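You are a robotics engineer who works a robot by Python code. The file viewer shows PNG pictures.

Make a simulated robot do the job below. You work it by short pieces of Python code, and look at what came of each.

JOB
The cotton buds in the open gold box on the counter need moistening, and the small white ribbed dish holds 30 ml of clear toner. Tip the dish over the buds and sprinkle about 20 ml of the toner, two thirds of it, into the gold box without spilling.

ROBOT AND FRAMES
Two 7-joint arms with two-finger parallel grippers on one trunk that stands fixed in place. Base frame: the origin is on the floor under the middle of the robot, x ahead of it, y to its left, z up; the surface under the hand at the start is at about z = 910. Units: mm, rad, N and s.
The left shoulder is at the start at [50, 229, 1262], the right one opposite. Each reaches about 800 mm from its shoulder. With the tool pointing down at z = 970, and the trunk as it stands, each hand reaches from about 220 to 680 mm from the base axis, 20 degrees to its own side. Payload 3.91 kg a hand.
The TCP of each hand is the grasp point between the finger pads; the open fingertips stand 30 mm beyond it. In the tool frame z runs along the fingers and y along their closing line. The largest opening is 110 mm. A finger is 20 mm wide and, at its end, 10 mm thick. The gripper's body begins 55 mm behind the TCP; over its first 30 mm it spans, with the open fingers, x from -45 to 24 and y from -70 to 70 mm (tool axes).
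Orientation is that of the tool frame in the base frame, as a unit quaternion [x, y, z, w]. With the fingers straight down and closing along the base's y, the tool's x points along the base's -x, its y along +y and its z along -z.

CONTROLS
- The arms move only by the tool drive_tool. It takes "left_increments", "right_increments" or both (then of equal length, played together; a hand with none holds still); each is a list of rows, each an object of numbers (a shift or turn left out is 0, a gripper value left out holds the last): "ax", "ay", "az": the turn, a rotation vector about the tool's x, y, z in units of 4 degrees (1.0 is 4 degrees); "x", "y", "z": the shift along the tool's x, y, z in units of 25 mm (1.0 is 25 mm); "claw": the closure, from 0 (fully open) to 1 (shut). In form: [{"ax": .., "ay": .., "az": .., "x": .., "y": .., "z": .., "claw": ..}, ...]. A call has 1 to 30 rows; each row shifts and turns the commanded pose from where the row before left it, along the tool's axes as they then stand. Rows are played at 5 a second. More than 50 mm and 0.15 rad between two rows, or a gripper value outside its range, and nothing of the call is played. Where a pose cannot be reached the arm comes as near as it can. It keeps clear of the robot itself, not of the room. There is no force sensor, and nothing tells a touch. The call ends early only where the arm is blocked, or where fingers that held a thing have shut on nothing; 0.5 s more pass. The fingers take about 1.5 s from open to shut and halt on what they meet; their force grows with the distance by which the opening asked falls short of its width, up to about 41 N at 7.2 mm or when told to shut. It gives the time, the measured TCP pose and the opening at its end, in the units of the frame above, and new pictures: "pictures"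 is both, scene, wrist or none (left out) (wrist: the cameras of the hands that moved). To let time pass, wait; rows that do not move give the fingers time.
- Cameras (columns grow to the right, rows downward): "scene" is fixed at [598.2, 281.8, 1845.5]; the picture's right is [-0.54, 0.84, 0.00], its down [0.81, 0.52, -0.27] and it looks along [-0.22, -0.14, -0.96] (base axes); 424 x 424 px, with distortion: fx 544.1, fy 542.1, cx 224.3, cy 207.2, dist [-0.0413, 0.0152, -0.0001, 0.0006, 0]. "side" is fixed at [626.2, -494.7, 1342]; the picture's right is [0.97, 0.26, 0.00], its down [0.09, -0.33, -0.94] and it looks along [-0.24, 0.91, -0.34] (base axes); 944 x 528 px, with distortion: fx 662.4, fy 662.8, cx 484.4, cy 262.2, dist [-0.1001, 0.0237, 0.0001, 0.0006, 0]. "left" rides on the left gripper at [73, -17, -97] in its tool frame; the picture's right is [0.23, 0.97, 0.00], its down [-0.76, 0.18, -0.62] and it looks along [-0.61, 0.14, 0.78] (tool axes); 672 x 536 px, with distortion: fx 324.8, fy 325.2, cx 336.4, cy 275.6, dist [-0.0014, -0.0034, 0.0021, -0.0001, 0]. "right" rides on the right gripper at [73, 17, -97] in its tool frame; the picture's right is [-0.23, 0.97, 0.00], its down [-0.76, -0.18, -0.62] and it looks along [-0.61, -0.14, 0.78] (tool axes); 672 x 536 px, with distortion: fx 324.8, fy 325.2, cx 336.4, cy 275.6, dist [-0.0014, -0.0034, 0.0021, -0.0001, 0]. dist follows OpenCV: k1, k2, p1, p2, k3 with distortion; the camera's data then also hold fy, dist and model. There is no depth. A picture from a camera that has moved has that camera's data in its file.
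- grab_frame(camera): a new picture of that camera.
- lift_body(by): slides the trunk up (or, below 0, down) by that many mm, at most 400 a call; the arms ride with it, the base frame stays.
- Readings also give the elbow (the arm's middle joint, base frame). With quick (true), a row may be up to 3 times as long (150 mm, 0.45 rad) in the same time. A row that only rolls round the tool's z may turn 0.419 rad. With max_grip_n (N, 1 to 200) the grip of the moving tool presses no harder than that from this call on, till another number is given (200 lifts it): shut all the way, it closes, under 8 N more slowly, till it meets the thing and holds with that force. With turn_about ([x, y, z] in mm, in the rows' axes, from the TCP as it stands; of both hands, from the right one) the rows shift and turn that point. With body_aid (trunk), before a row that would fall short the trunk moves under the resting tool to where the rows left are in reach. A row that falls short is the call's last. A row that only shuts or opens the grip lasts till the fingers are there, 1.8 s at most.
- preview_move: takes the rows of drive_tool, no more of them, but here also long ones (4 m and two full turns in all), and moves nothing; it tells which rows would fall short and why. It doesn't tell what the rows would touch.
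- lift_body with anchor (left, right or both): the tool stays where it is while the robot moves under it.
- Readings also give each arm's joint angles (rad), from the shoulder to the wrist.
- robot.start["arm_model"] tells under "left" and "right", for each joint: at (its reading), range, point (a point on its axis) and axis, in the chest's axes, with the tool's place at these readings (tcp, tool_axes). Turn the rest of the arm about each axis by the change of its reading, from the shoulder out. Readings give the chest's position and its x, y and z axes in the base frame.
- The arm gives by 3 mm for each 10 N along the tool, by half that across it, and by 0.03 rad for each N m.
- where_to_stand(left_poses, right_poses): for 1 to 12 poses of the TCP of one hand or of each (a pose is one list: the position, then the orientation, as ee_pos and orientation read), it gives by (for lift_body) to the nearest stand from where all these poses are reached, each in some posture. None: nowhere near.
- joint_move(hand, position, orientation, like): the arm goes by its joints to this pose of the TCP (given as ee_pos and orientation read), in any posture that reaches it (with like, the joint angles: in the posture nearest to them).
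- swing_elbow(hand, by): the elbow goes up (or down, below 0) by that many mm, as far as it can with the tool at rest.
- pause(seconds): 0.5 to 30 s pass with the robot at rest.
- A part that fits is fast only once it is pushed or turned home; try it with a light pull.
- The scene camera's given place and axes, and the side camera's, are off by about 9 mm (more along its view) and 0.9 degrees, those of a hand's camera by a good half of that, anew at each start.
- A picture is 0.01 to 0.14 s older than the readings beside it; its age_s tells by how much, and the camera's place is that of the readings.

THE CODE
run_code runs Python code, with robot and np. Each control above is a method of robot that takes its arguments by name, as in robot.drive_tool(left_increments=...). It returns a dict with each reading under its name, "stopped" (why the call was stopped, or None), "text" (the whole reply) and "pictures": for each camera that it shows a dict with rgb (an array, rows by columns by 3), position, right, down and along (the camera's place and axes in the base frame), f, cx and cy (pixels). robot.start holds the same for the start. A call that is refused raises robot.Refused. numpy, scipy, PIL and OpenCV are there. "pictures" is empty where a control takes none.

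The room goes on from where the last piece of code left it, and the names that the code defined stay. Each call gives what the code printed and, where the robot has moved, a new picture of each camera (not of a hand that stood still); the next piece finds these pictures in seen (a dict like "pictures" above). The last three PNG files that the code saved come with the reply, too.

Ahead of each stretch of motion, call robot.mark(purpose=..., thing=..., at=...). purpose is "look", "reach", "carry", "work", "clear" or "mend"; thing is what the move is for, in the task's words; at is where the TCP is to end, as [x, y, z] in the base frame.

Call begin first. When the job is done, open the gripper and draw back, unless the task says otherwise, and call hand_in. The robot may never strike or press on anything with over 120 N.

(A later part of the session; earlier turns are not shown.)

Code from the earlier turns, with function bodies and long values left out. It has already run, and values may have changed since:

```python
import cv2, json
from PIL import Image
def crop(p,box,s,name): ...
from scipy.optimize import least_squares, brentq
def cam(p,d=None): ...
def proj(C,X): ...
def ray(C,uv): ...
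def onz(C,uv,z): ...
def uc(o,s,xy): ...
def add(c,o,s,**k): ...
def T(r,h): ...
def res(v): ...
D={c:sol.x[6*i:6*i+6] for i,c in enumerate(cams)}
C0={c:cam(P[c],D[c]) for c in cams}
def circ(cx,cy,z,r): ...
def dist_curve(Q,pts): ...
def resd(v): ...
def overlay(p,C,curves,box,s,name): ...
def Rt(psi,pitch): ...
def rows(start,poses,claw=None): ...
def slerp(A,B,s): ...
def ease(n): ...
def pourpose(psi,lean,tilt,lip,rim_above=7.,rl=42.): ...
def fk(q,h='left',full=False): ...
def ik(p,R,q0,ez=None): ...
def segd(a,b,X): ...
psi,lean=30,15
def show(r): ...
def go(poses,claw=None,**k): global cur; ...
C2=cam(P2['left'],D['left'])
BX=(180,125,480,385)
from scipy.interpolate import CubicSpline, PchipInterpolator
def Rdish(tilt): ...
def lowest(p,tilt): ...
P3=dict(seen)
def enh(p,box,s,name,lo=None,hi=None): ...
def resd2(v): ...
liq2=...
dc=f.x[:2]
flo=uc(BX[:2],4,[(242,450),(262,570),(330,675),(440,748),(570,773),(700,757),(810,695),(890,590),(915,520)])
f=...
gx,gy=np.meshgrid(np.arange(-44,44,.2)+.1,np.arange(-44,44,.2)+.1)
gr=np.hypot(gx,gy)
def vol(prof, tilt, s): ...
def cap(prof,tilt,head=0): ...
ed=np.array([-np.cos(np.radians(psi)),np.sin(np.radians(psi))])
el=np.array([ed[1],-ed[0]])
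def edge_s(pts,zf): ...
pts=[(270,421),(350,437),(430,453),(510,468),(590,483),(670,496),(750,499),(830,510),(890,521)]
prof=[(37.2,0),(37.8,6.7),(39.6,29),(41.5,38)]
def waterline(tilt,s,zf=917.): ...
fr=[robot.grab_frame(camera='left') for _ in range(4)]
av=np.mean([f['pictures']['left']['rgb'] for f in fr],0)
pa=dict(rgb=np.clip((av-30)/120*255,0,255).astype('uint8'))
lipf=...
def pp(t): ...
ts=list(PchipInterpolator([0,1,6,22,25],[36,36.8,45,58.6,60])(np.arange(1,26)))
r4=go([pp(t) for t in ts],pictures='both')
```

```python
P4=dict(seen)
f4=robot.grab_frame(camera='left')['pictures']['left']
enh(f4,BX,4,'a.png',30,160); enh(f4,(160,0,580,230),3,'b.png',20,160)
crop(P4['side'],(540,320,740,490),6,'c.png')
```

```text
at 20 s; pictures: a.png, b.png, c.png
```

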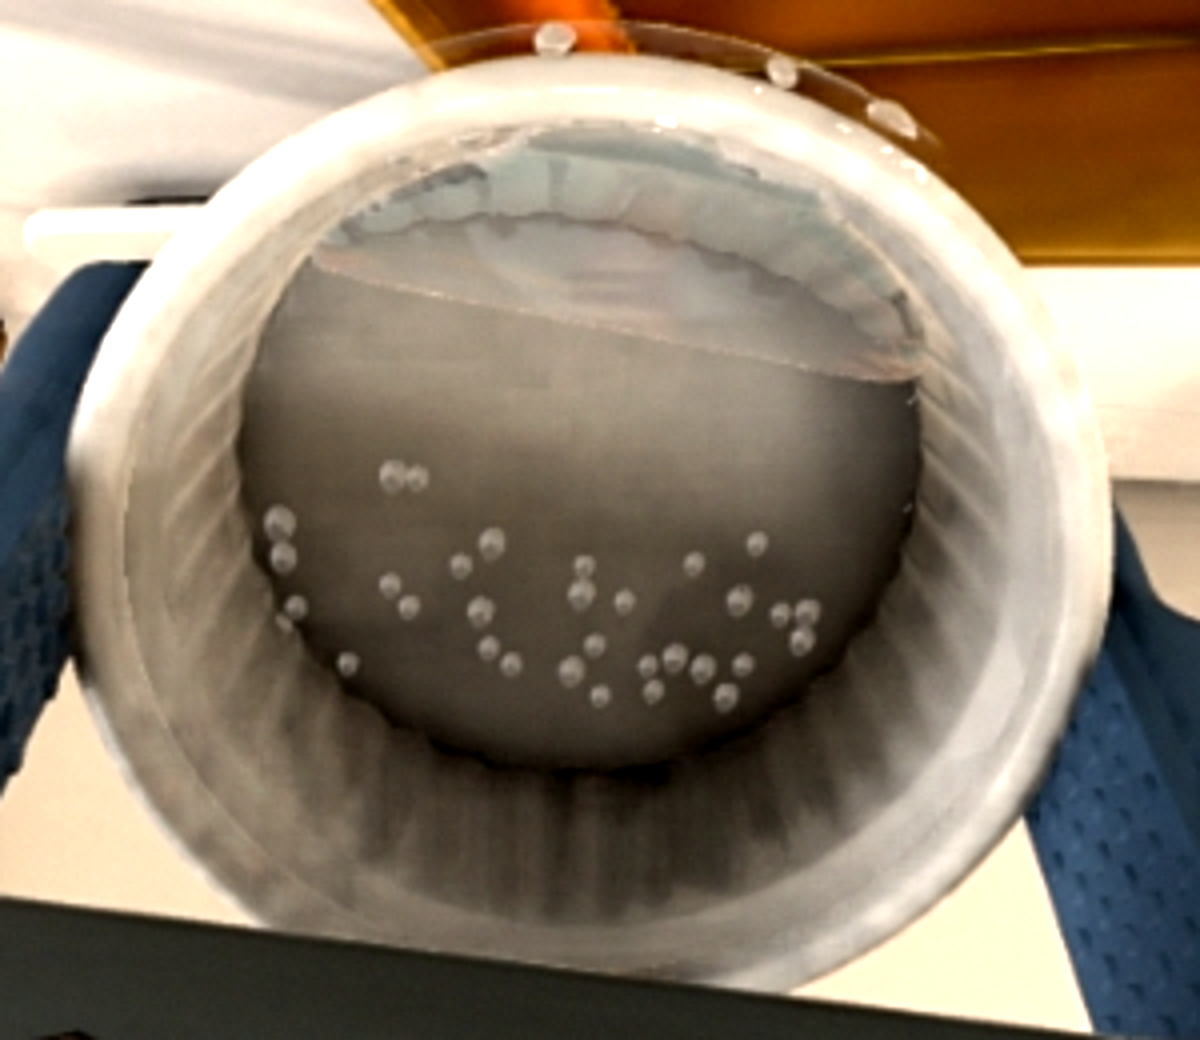

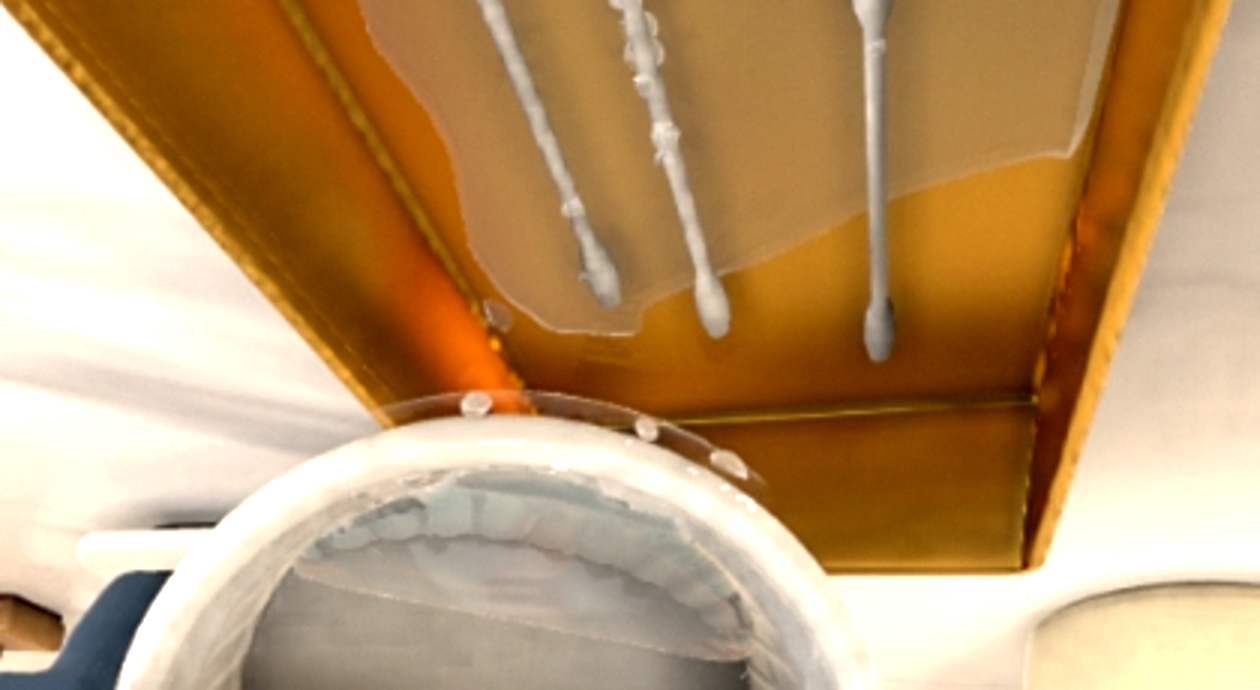

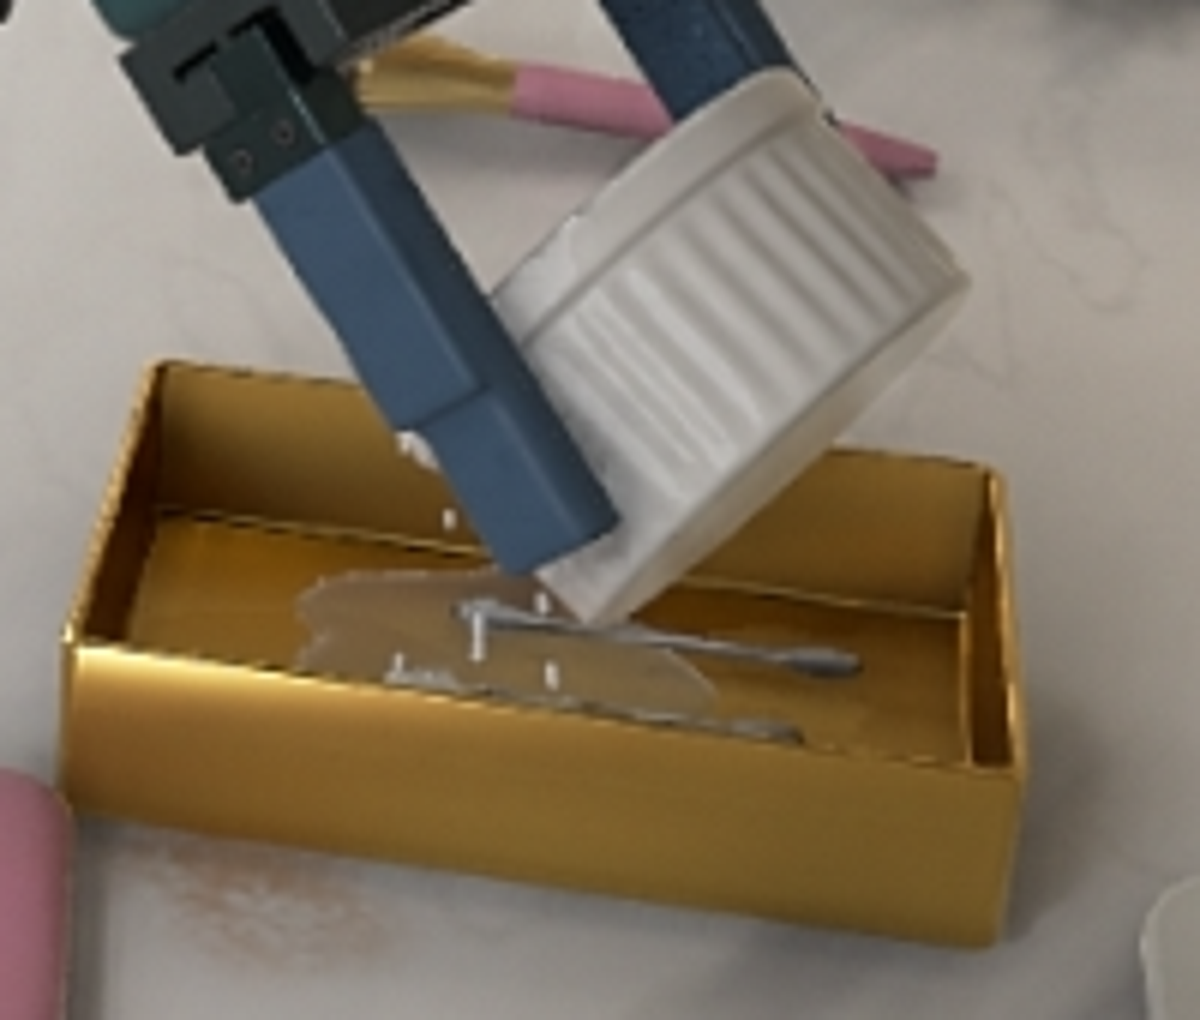

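```python
pts=[(430,296),(500,309),(580,324),(660,341),(740,357),(820,372)]
s,l=edge_s(pts,917); print(s.round(1),l.round()); s60=s.mean()
pv=[(37.6,0),(37.8,6.6),(38.6,28.4),(40.4,34.3),(42,38)]
s36=1.3
def grow(d): return [(r+d,z) for r,z in pv]
dA=brentq(lambda d:vol(grow(d),36,s36)-29.7,0,5); RA=brentq(lambda R:vol([(R,0),(R+.01,38)],36,s36)-29.7,36,43)
oB=brentq(lambda o:vol(pv,36,s36-o)-29.7,0,8); k=29.7/vol(pv,36,s36); print(dA,RA,oB,k)
def est(t,s):
    return dict(raw=vol(pv,t,s),grow=vol(grow(dA),t,s),cyl=vol([(RA,0),(RA+.01,38)],t,s),off=vol(pv,t,s-oB),offv=vol(pv,t,s-oB*np.sin(np.radians(36))/np.sin(np.radians(t))),offn=vol(pv,t,s-oB*np.tan(np.radians(36))/np.tan(np.radians(t))),scale=k*vol(pv,t,s))
t=np.radians(60); head=(42-38/np.tan(t)-s60)*np.sin(t); print('head',head)
for t in(60,62,64,65,66,67,68,70):
    tr=np.radians(t); s_=42-38/np.tan(tr)-head/np.sin(tr)
    print(t,round(s_,1),{a:round(float(b),1) for a,b in est(t,s_).items()})
C4=cam(f4,D['left'])
print(onz(C4,uc((160,0),3,[(360,0),(430,110),(470,260),(560,335),(640,325),(740,265),(880,205),(1070,155),(1120,0)]),915).round())
print(onz(C0['side'],uc((540,320),6,[(300,660),(297,605),(330,578),(500,568),(680,660),(715,700)]),915).round())
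overlay(dict(rgb=np.clip((f4['rgb']-30.)/130*255,0,255).astype('uint8')),C2,[waterline(60,s60),waterline(60,s60-3)],(235,120,435,235),6,'a.png')
crop(robot.grab_frame(camera='side')['pictures']['side'],(540,320,740,490),6,'c.png')
```

```text
[17.5 17.6 17.7 17.6 17.6 17.7] [-20. -13.  -4.   5.  14.  23.]
2.4800288979126046 40.463158011731764 3.1558312120396295 1.2177760582546109
head 2.115574092648327
60 17.6 {'raw': 14.8, 'grow': 20.7, 'cyl': 19.4, 'off': 21.5, 'offv': 19.2, 'offn': 17.5, 'scale': 18.0}
62 19.4 {'raw': 12.9, 'grow': 18.6, 'cyl': 17.3, 'off': 19.4, 'offv': 17.1, 'offn': 15.3, 'scale': 15.7}
64 21.1 {'raw': 11.1, 'grow': 16.6, 'cyl': 15.3, 'off': 17.5, 'offv': 15.2, 'offn': 13.2, 'scale': 13.6}
65 21.9 {'raw': 10.3, 'grow': 15.7, 'cyl': 14.4, 'off': 16.6, 'offv': 14.2, 'offn': 12.3, 'scale': 12.6}
66 22.8 {'raw': 9.5, 'grow': 14.7, 'cyl': 13.5, 'off': 15.7, 'offv': 13.3, 'offn': 11.4, 'scale': 11.6}
67 23.6 {'raw': 8.8, 'grow': 13.9, 'cyl': 12.6, 'off': 14.8, 'offv': 12.5, 'offn': 10.5, 'scale': 10.7}
68 24.4 {'raw': 8.0, 'grow': 13.0, 'cyl': 11.8, 'off': 14.0, 'offv': 11.7, 'offn': 9.6, 'scale': 9.8}
70 25.9 {'raw': 6.7, 'grow': 11.4, 'cyl': 10.2, 'off': 12.4, 'offv': 10.1, 'offn': 8.1, 'scale': 8.1}
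[[604.  88. 915.]
 [620.  90. 915.]
 [647.  83. 915.]
 [668.  92. 915.]
 [667. 107. 915.]
 [656. 126. 915.]
 [647. 146. 915.]
 [643. 169. 915.]
 [622. 171. 915.]]
[[575. 125. 915.]
 [573. 143. 915.]
 [578. 154. 915.]
 [609. 165. 915.]
 [643. 143. 915.]
 [650. 132. 915.]]
at 20 s; pictures: a.png, c.png
```

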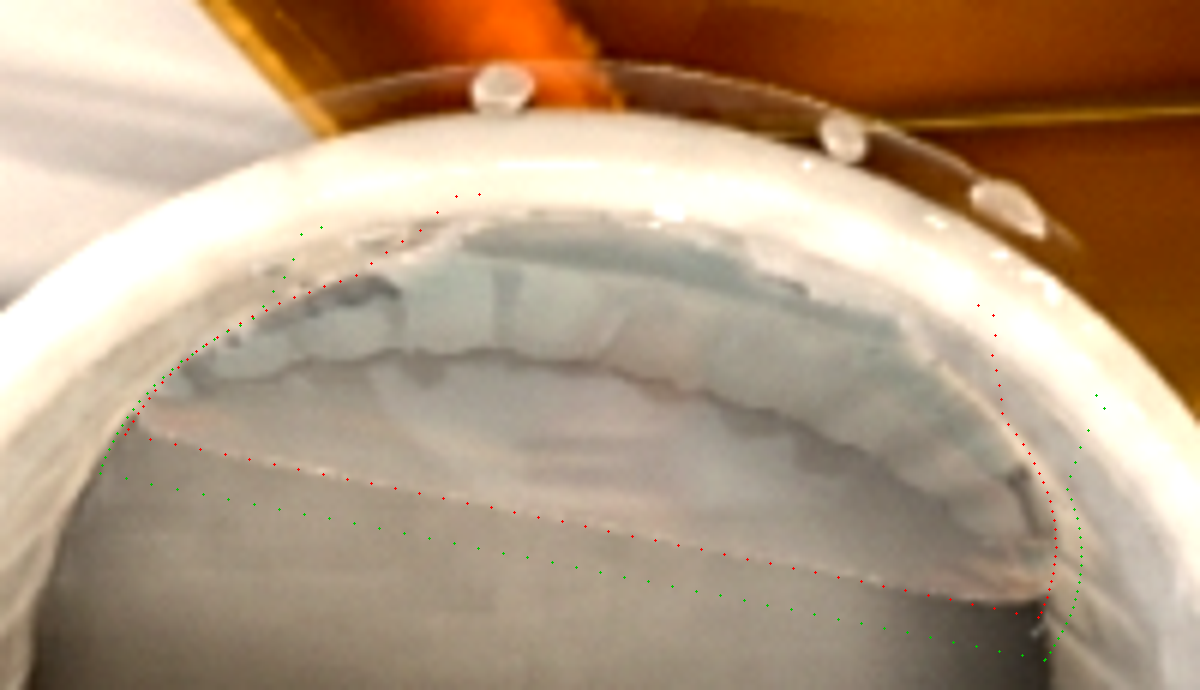

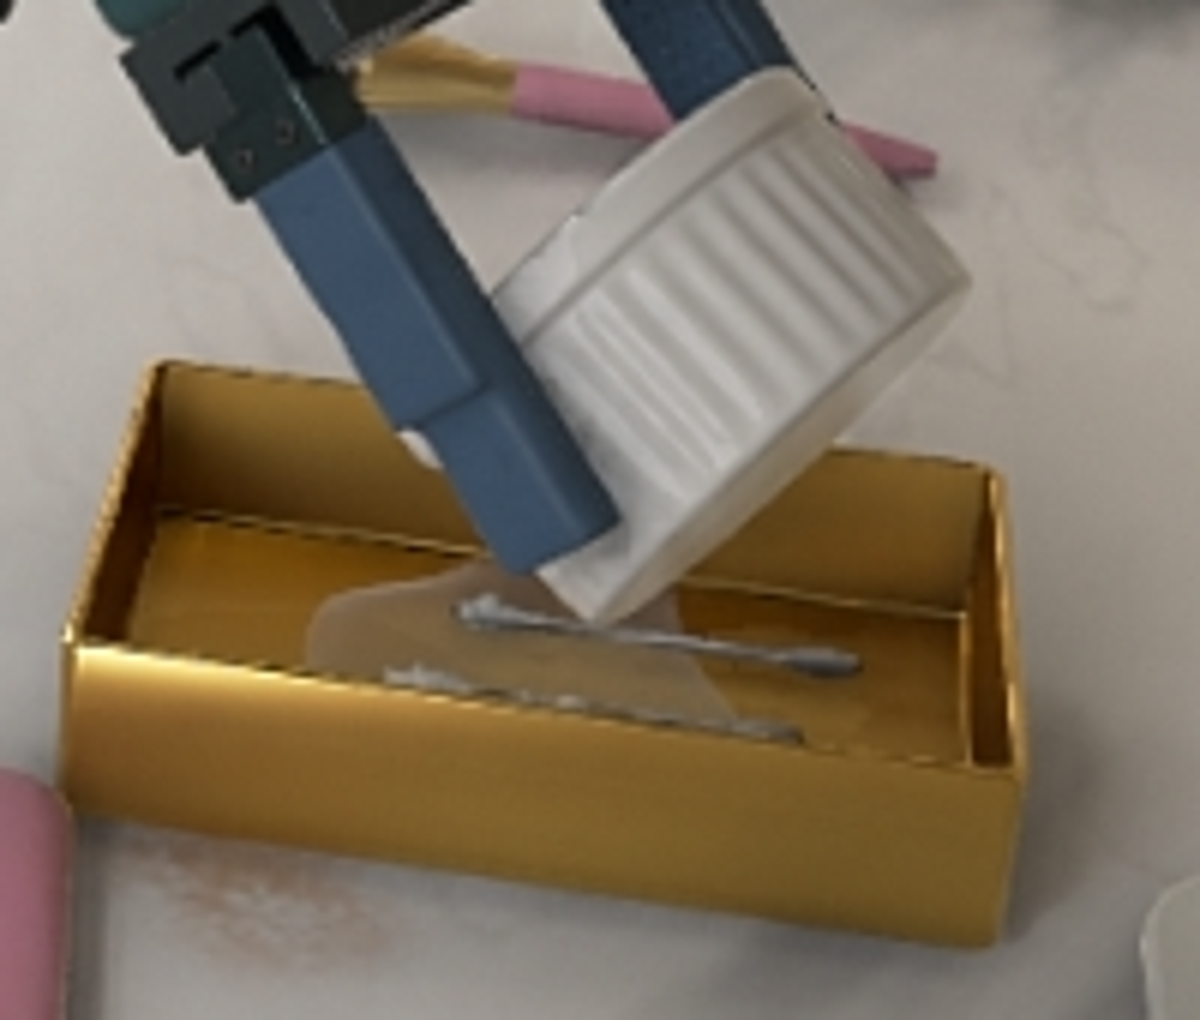

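```python
def grabav(c,n=3):
    fs=[robot.grab_frame(camera=c)['pictures'][c] for _ in range(n)]
    p=dict(fs[-1]); p['rgb']=np.mean([f['rgb'] for f in fs],0).round().astype('uint8'); return p
R4=grabav('right'); S4=grabav('side')
Image.fromarray(R4['rgb']).save('b.png'); enh(R4,(375,170,505,345),7,'a.png')
```

```text
at 20 s; pictures: b.png, a.png
```

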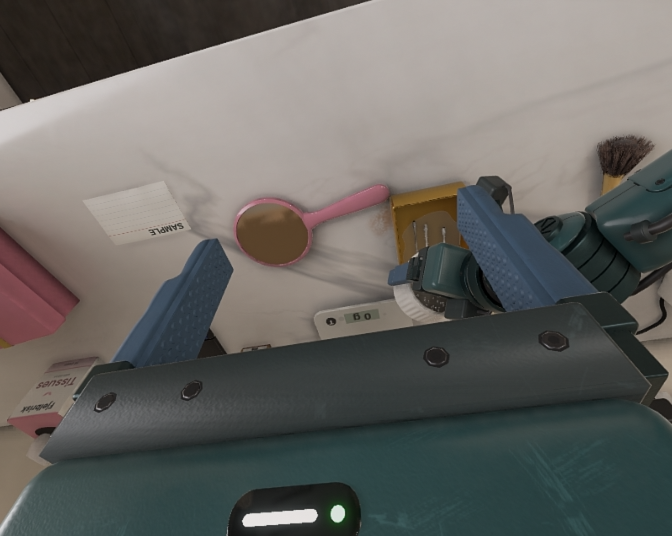

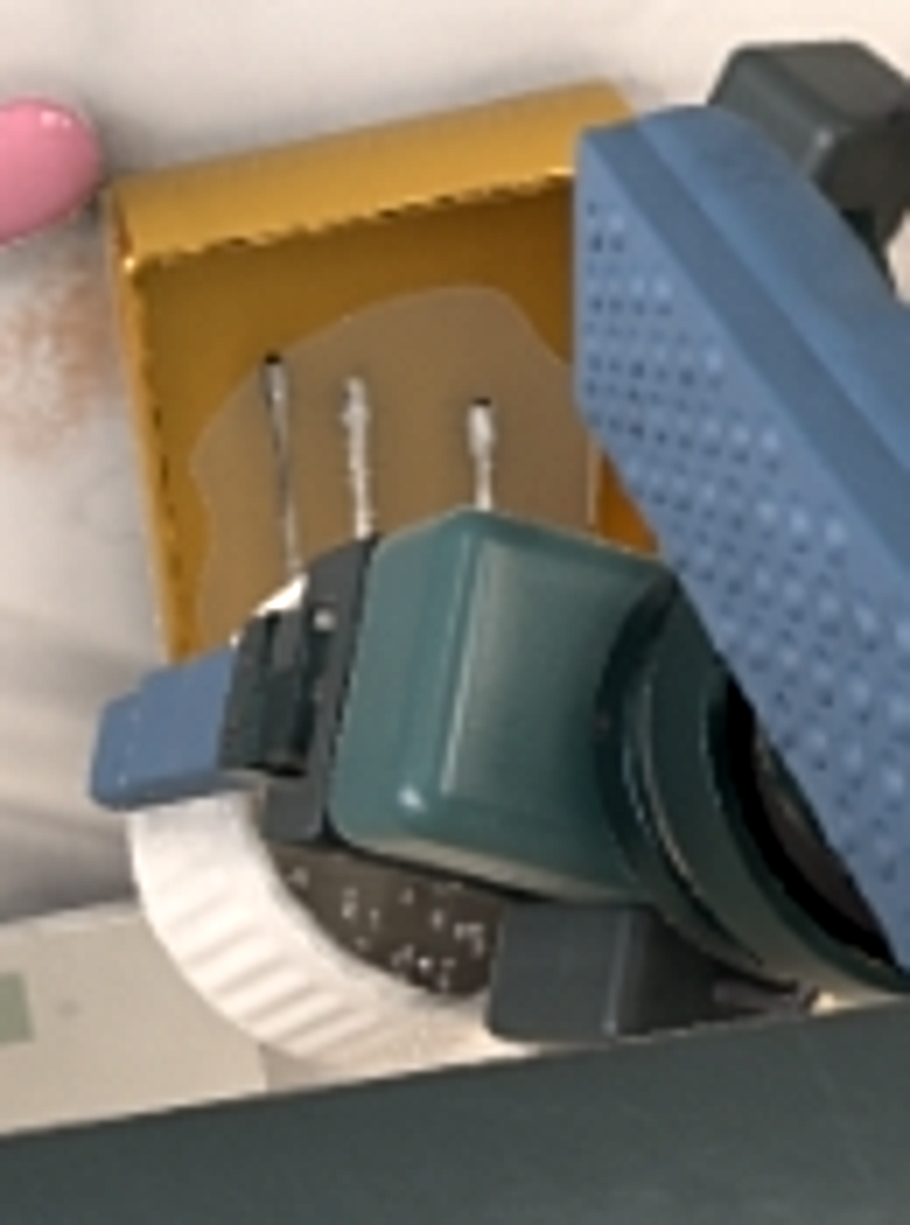

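```python
def topview(p,C,z=916,s=5):
    xs=np.arange(535,705,1/s); ys=np.arange(180,70,-1/s); X,Y=np.meshgrid(xs,ys)
    uv=proj(C,np.c_[X.ravel(),Y.ravel(),np.full(X.size,z)]).astype('float32')
    im=cv2.remap(p['rgb'],uv[:,0].reshape(X.shape),uv[:,1].reshape(X.shape),cv2.INTER_CUBIC)
    return np.clip(im*1.6,0,255).astype('uint8')
Image.fromarray(np.vstack([topview(f4,C4),topview(R4,cam(R4,D['right'])),topview(S4,C0['side'])])).save('a.png')
A=onz(C4,uc((160,0),3,[(360,0),(430,110),(470,260),(560,335),(640,325),(740,265),(880,205),(1070,155),(1120,0)]),916)
B=onz(cam(R4,D['right']),uc((375,170),7,[(592,440),(570,365),(510,297),(450,287),(350,318),(265,360),(195,455),(208,530)]),916)
poly=np.vstack([A,B])[:,:2]; print(poly.round(),cv2.contourArea(poly.astype('float32')))
```

```text
[[603.  89.]
 [619.  90.]
 [646.  84.]
 [666.  92.]
 [666. 107.]
 [654. 126.]
 [646. 147.]
 [641. 169.]
 [621. 171.]
 [617. 169.]
 [597. 164.]
 [579. 152.]
 [574. 141.]
 [577. 121.]
 [583. 103.]
 [602.  87.]
 [622.  88.]] 5772.516819674987
at 20 s; pictures: a.png
```

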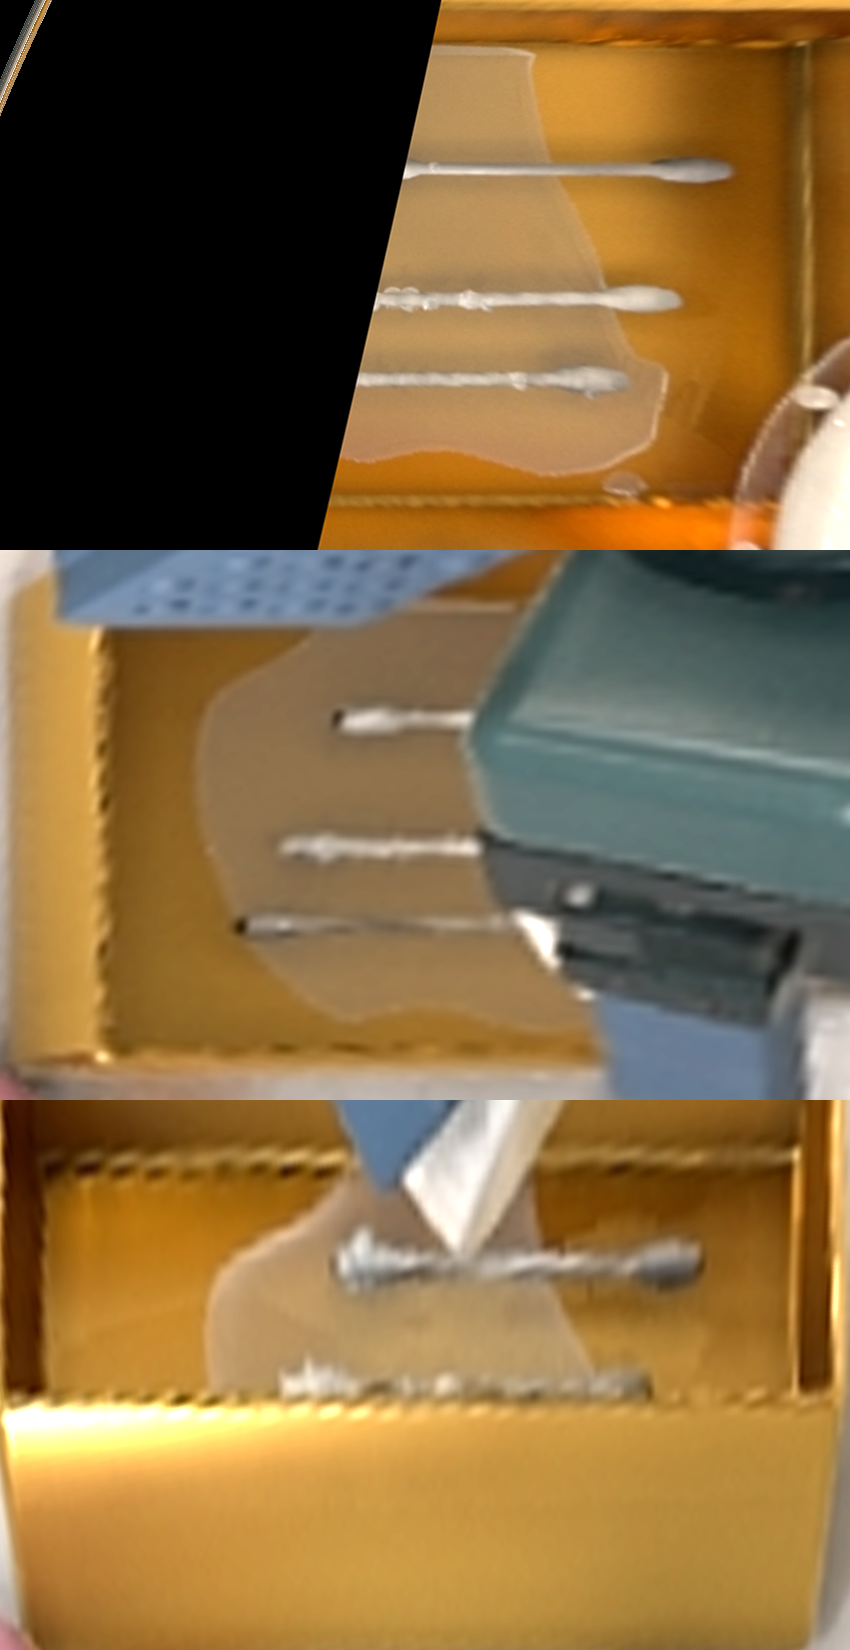

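```python
l60=lipf(60); print(l60)
lipf=PchipInterpolator([60,66,72],np.array([l60,(604,130,971.5),(604,132,967)]))
robot.mark(purpose='work',thing='toner onto the cotton buds in the gold box',at=pp(66)[0].tolist())
r5=go([pp(60+6*s) for s in ease(9)],pictures='both')
```

```text
[603.22866596 124.99858479 975.4346863 ]
t 21.9 stop None pos [ 623.4  118.9 1007.5] err [-0.9  0.6  0.5] [-0.15 -0.12 -0.13] gap 87.3 [1.157, 0.665, -1.396, 1.532, 0.82, -0.654, 0.565] [287.6, 404.6, 1166.5]
at 22 s; pictures: scene, left, side
```

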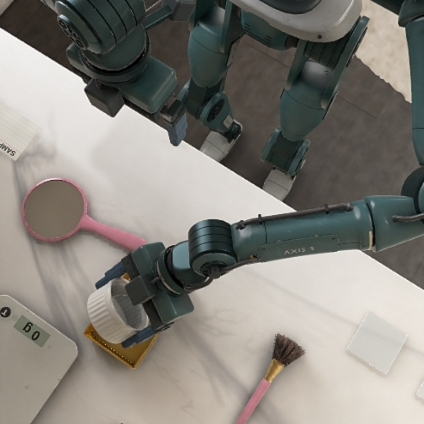

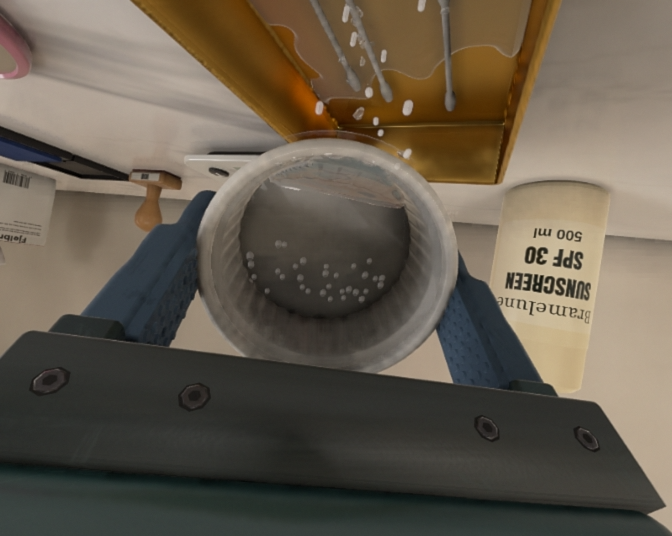

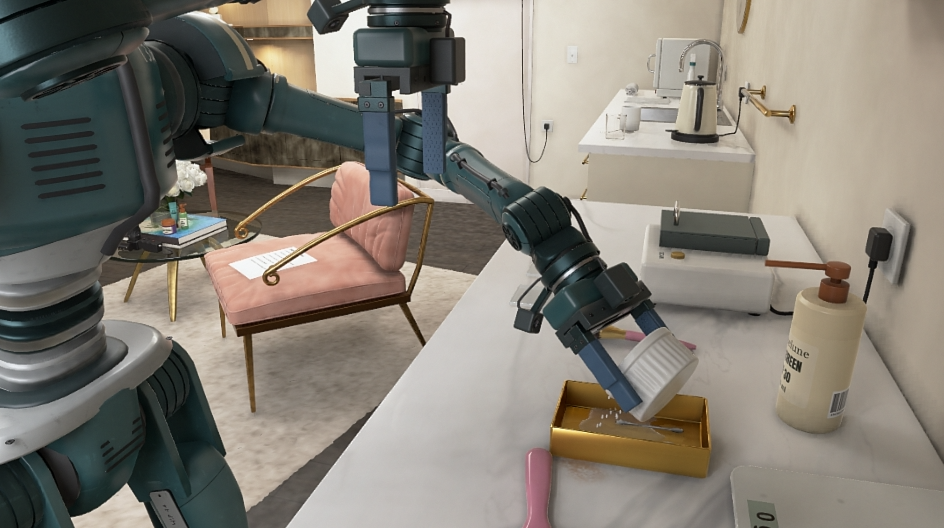

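```python
f5=grabav('left',2); R5=grabav('right',2); S5=grabav('side',2)
enh(f5,BX,4,'a.png',30,160)
Image.fromarray(np.vstack([topview(f5,cam(f5,D['left'])),topview(R5,cam(R5,D['right'])),topview(S5,C0['side'])])).save('b.png')
crop(S5,(540,320,740,490),6,'c.png')
```

```text
at 23 s; pictures: a.png, b.png, c.png
```

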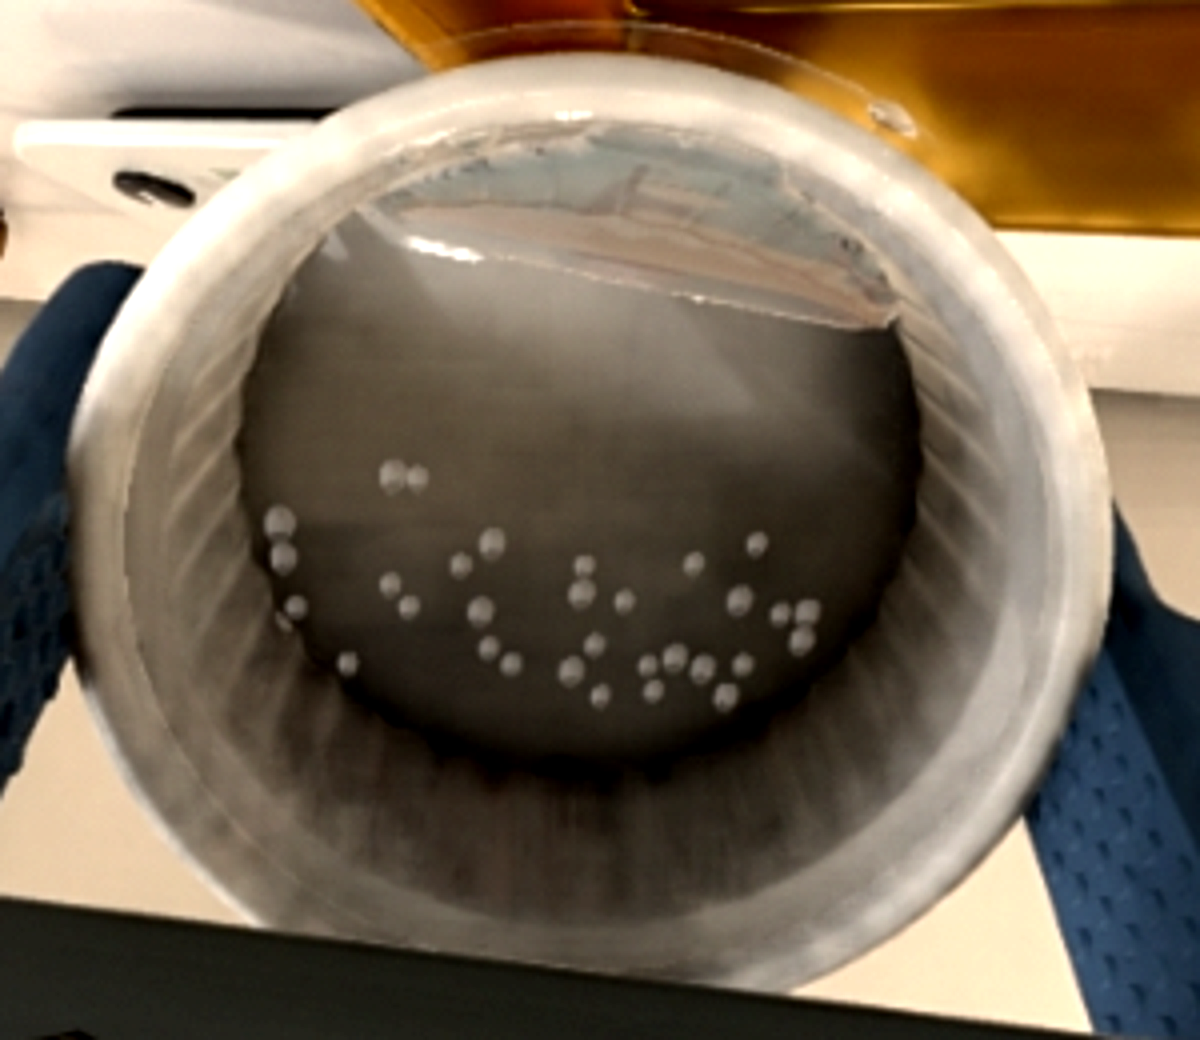

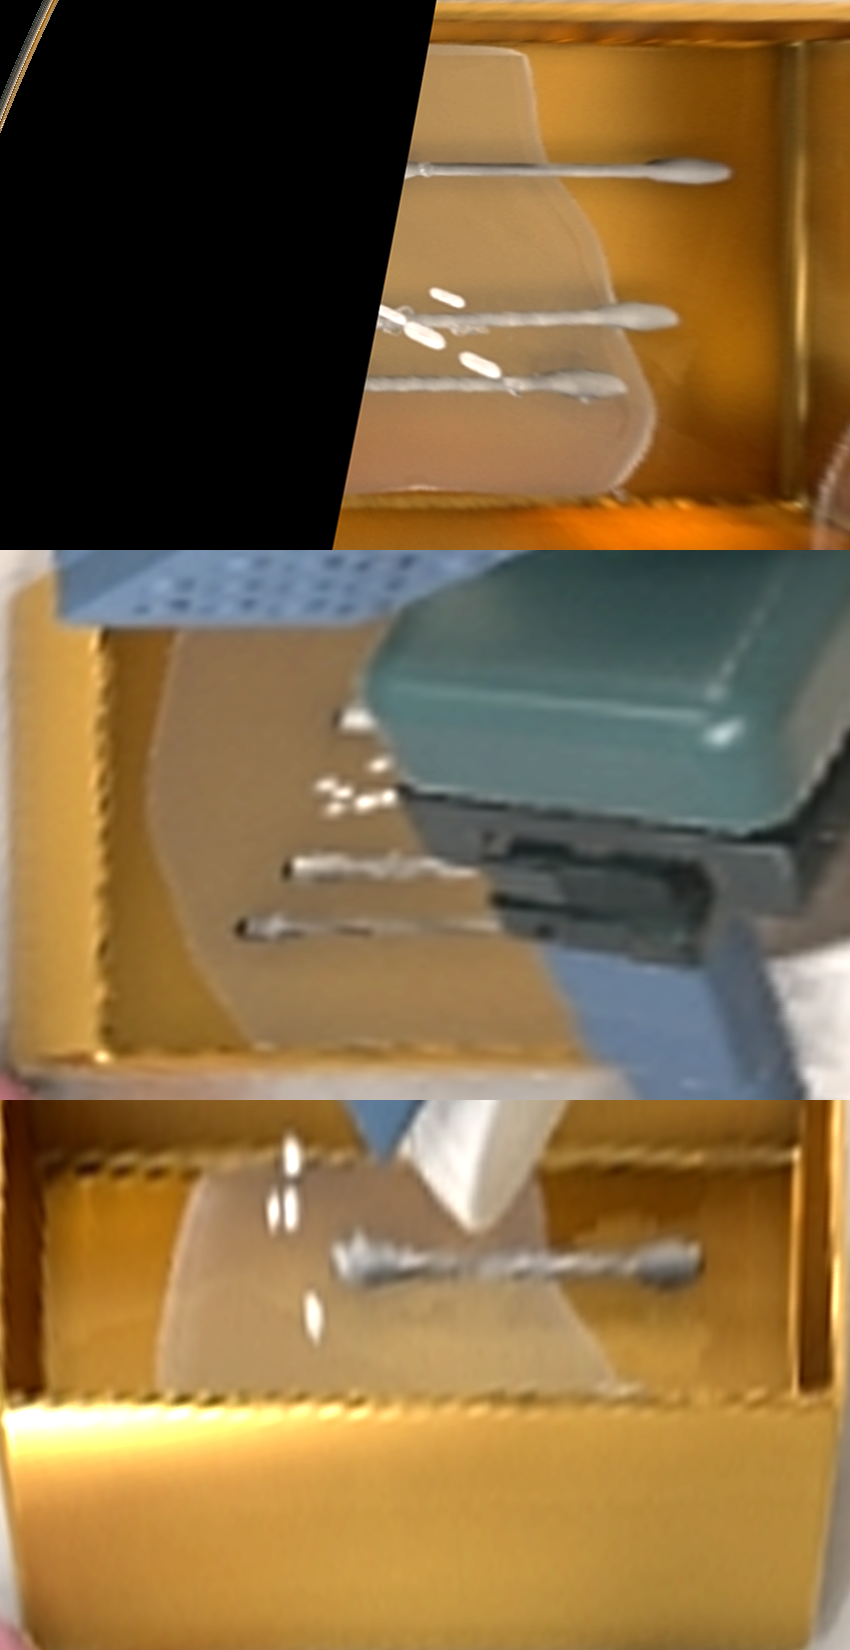

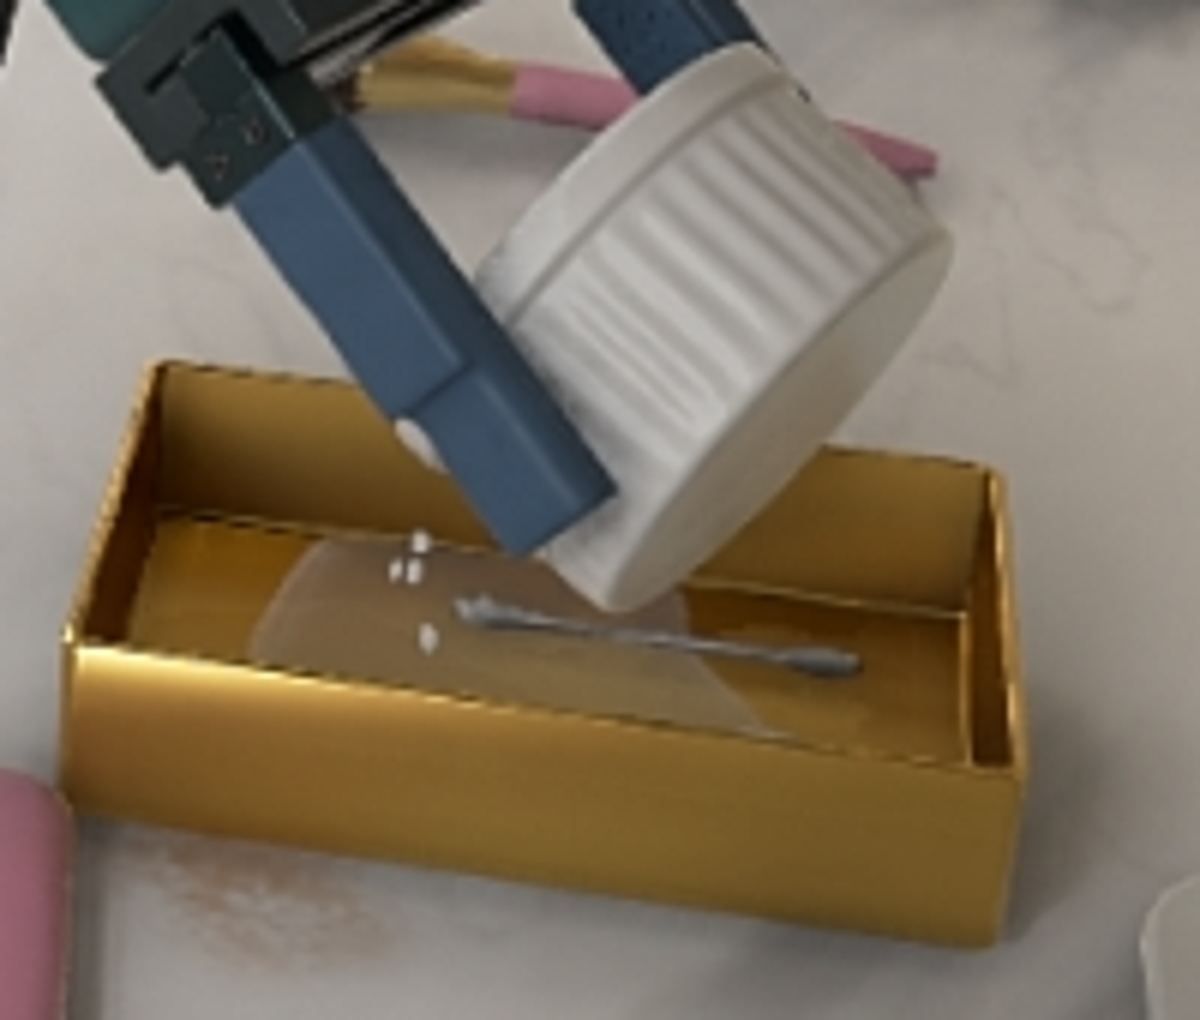

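```python
pts=[(500,259),(560,271),(620,284),(700,299),(760,309),(830,322)]
s,l=edge_s(pts,917); print(s.round(1),l.round()); s66=s.mean()
print({a:round(float(b),1) for a,b in est(66,s66).items()},{a:round(float(b),1) for a,b in est(60.2,s60).items()})
print(cv2.contourArea(np.array([(190,45),(525,50),(548,170),(595,235),(620,320),(655,410),(640,465),(610,493),(255,495),(200,410),(150,265),(160,160)],'float32'))/25)
f5b=grabav('left',2); enh(f5b,(235,110,435,235),6,'a.png',30,160); enh(f5b,(160,0,580,230),3,'b.png',20,160)
enh(grabav('scene',2),(70,230,210,380),7,'c.png')
```

```text
[22.7 22.7 22.7 22.8 23.  23.2] [-14.  -7.  -1.   8.  14.  22.]
{'raw': 9.4, 'grow': 14.6, 'cyl': 13.3, 'off': 15.5, 'offv': 13.2, 'offn': 11.2, 'scale': 11.4} {'raw': 14.9, 'grow': 20.9, 'cyl': 19.6, 'off': 21.7, 'offv': 19.4, 'offn': 17.6, 'scale': 18.2}
7407.7
at 23 s; pictures: a.png, b.png, c.png
```

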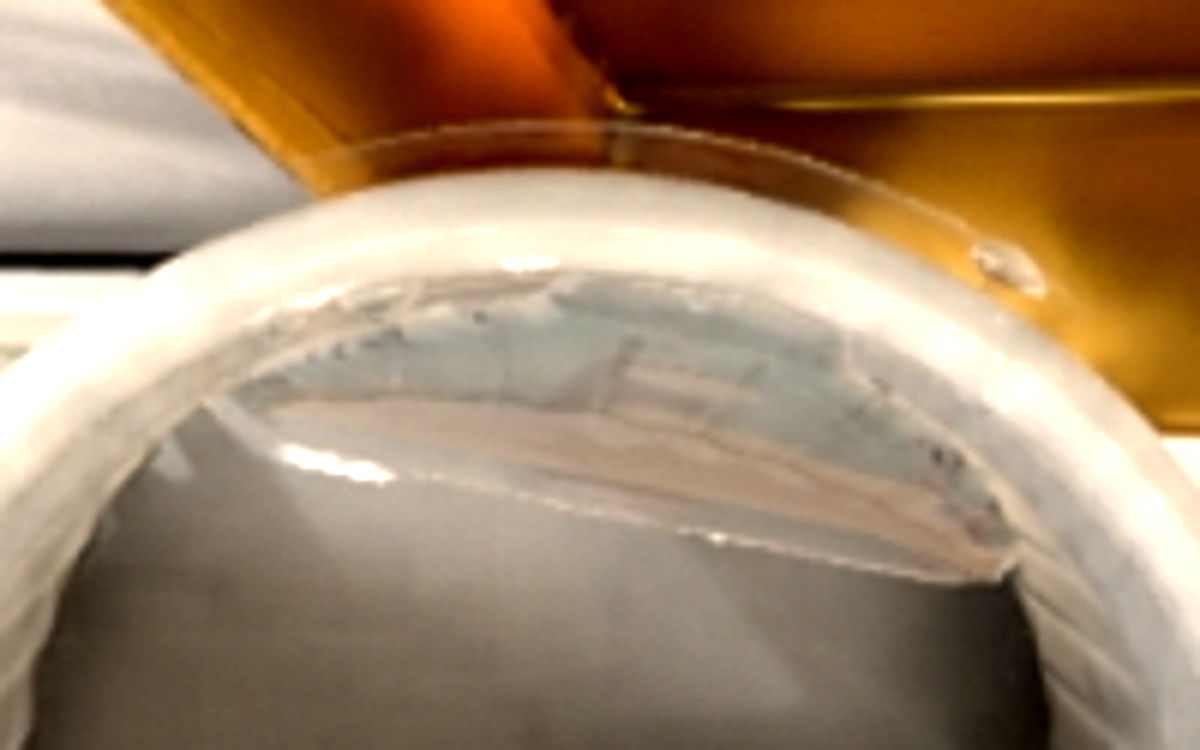

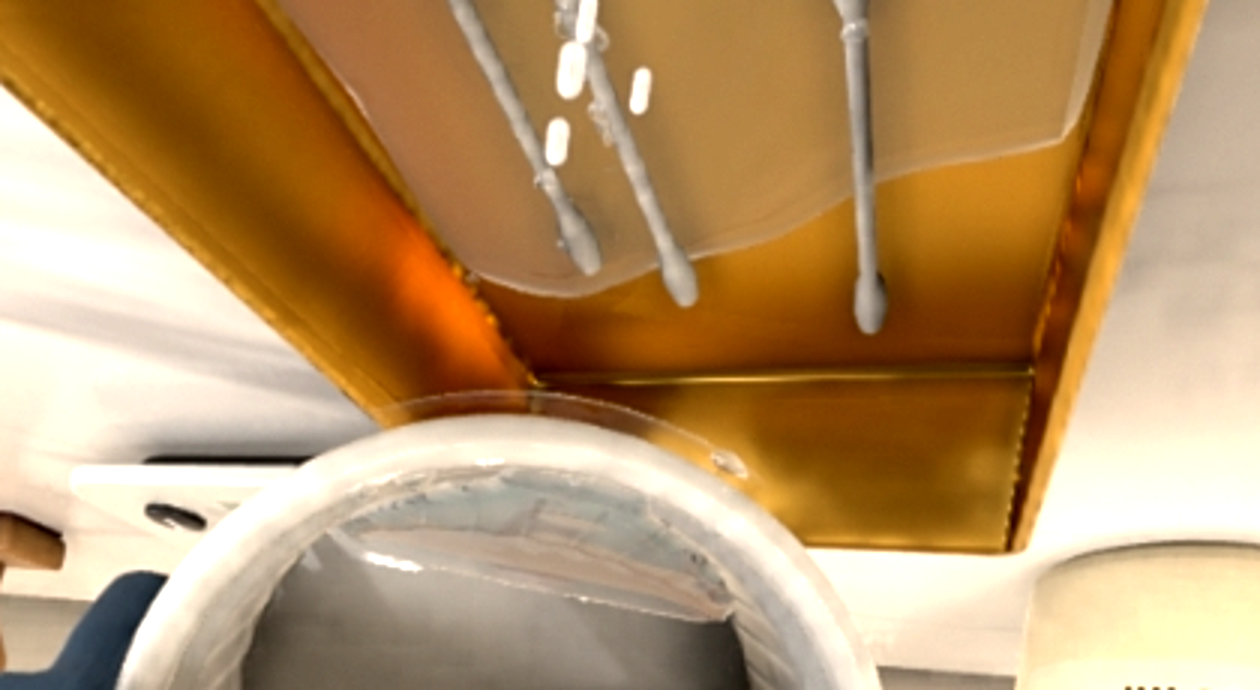

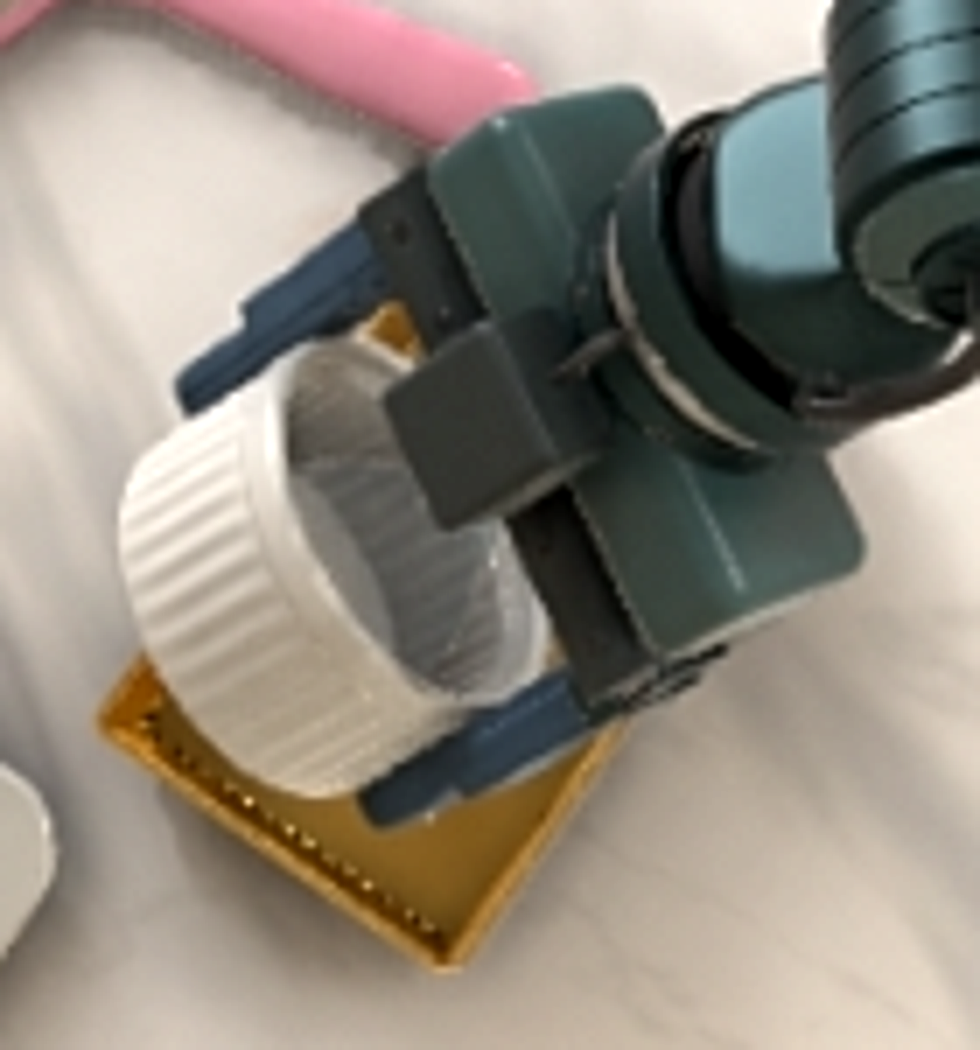

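```python
robot.mark(purpose='work',thing='toner onto the cotton buds in the gold box',at=pp(69)[0].tolist())
r6=go([pp(66+3*s) for s in ease(5)]+[pp(69)]*4,pictures='wrist')
```

```text
t 25.1 stop None pos [ 623.1  121.5 1007.6] err [0.4 1.  1.6] [-0.13  0.11 -0.18] gap 87.3 [1.121, 0.682, -1.375, 1.552, 0.75, -0.607, 0.6] [279.2, 408.4, 1152.6]
at 25 s; pictures: scene, side
```

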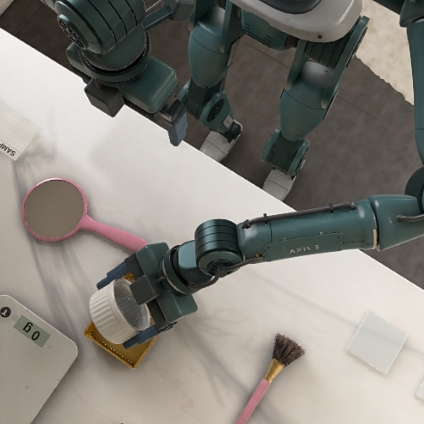

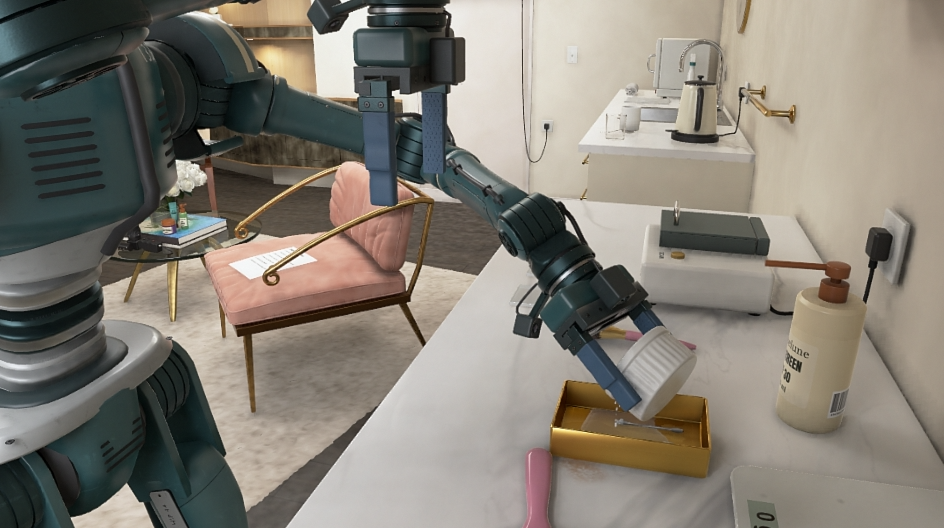

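```python
f6=grabav('left',2); R6=grabav('right',2); S6=grabav('side',2)
enh(f6,BX,4,'a.png',30,160)
Image.fromarray(np.vstack([topview(f6,cam(f6,D['left'])),topview(R6,cam(R6,D['right'])),topview(S6,C0['side'])])).save('b.png')
crop(S6,(540,320,740,490),6,'c.png')
```

```text
at 26 s; pictures: a.png, b.png, c.png
```

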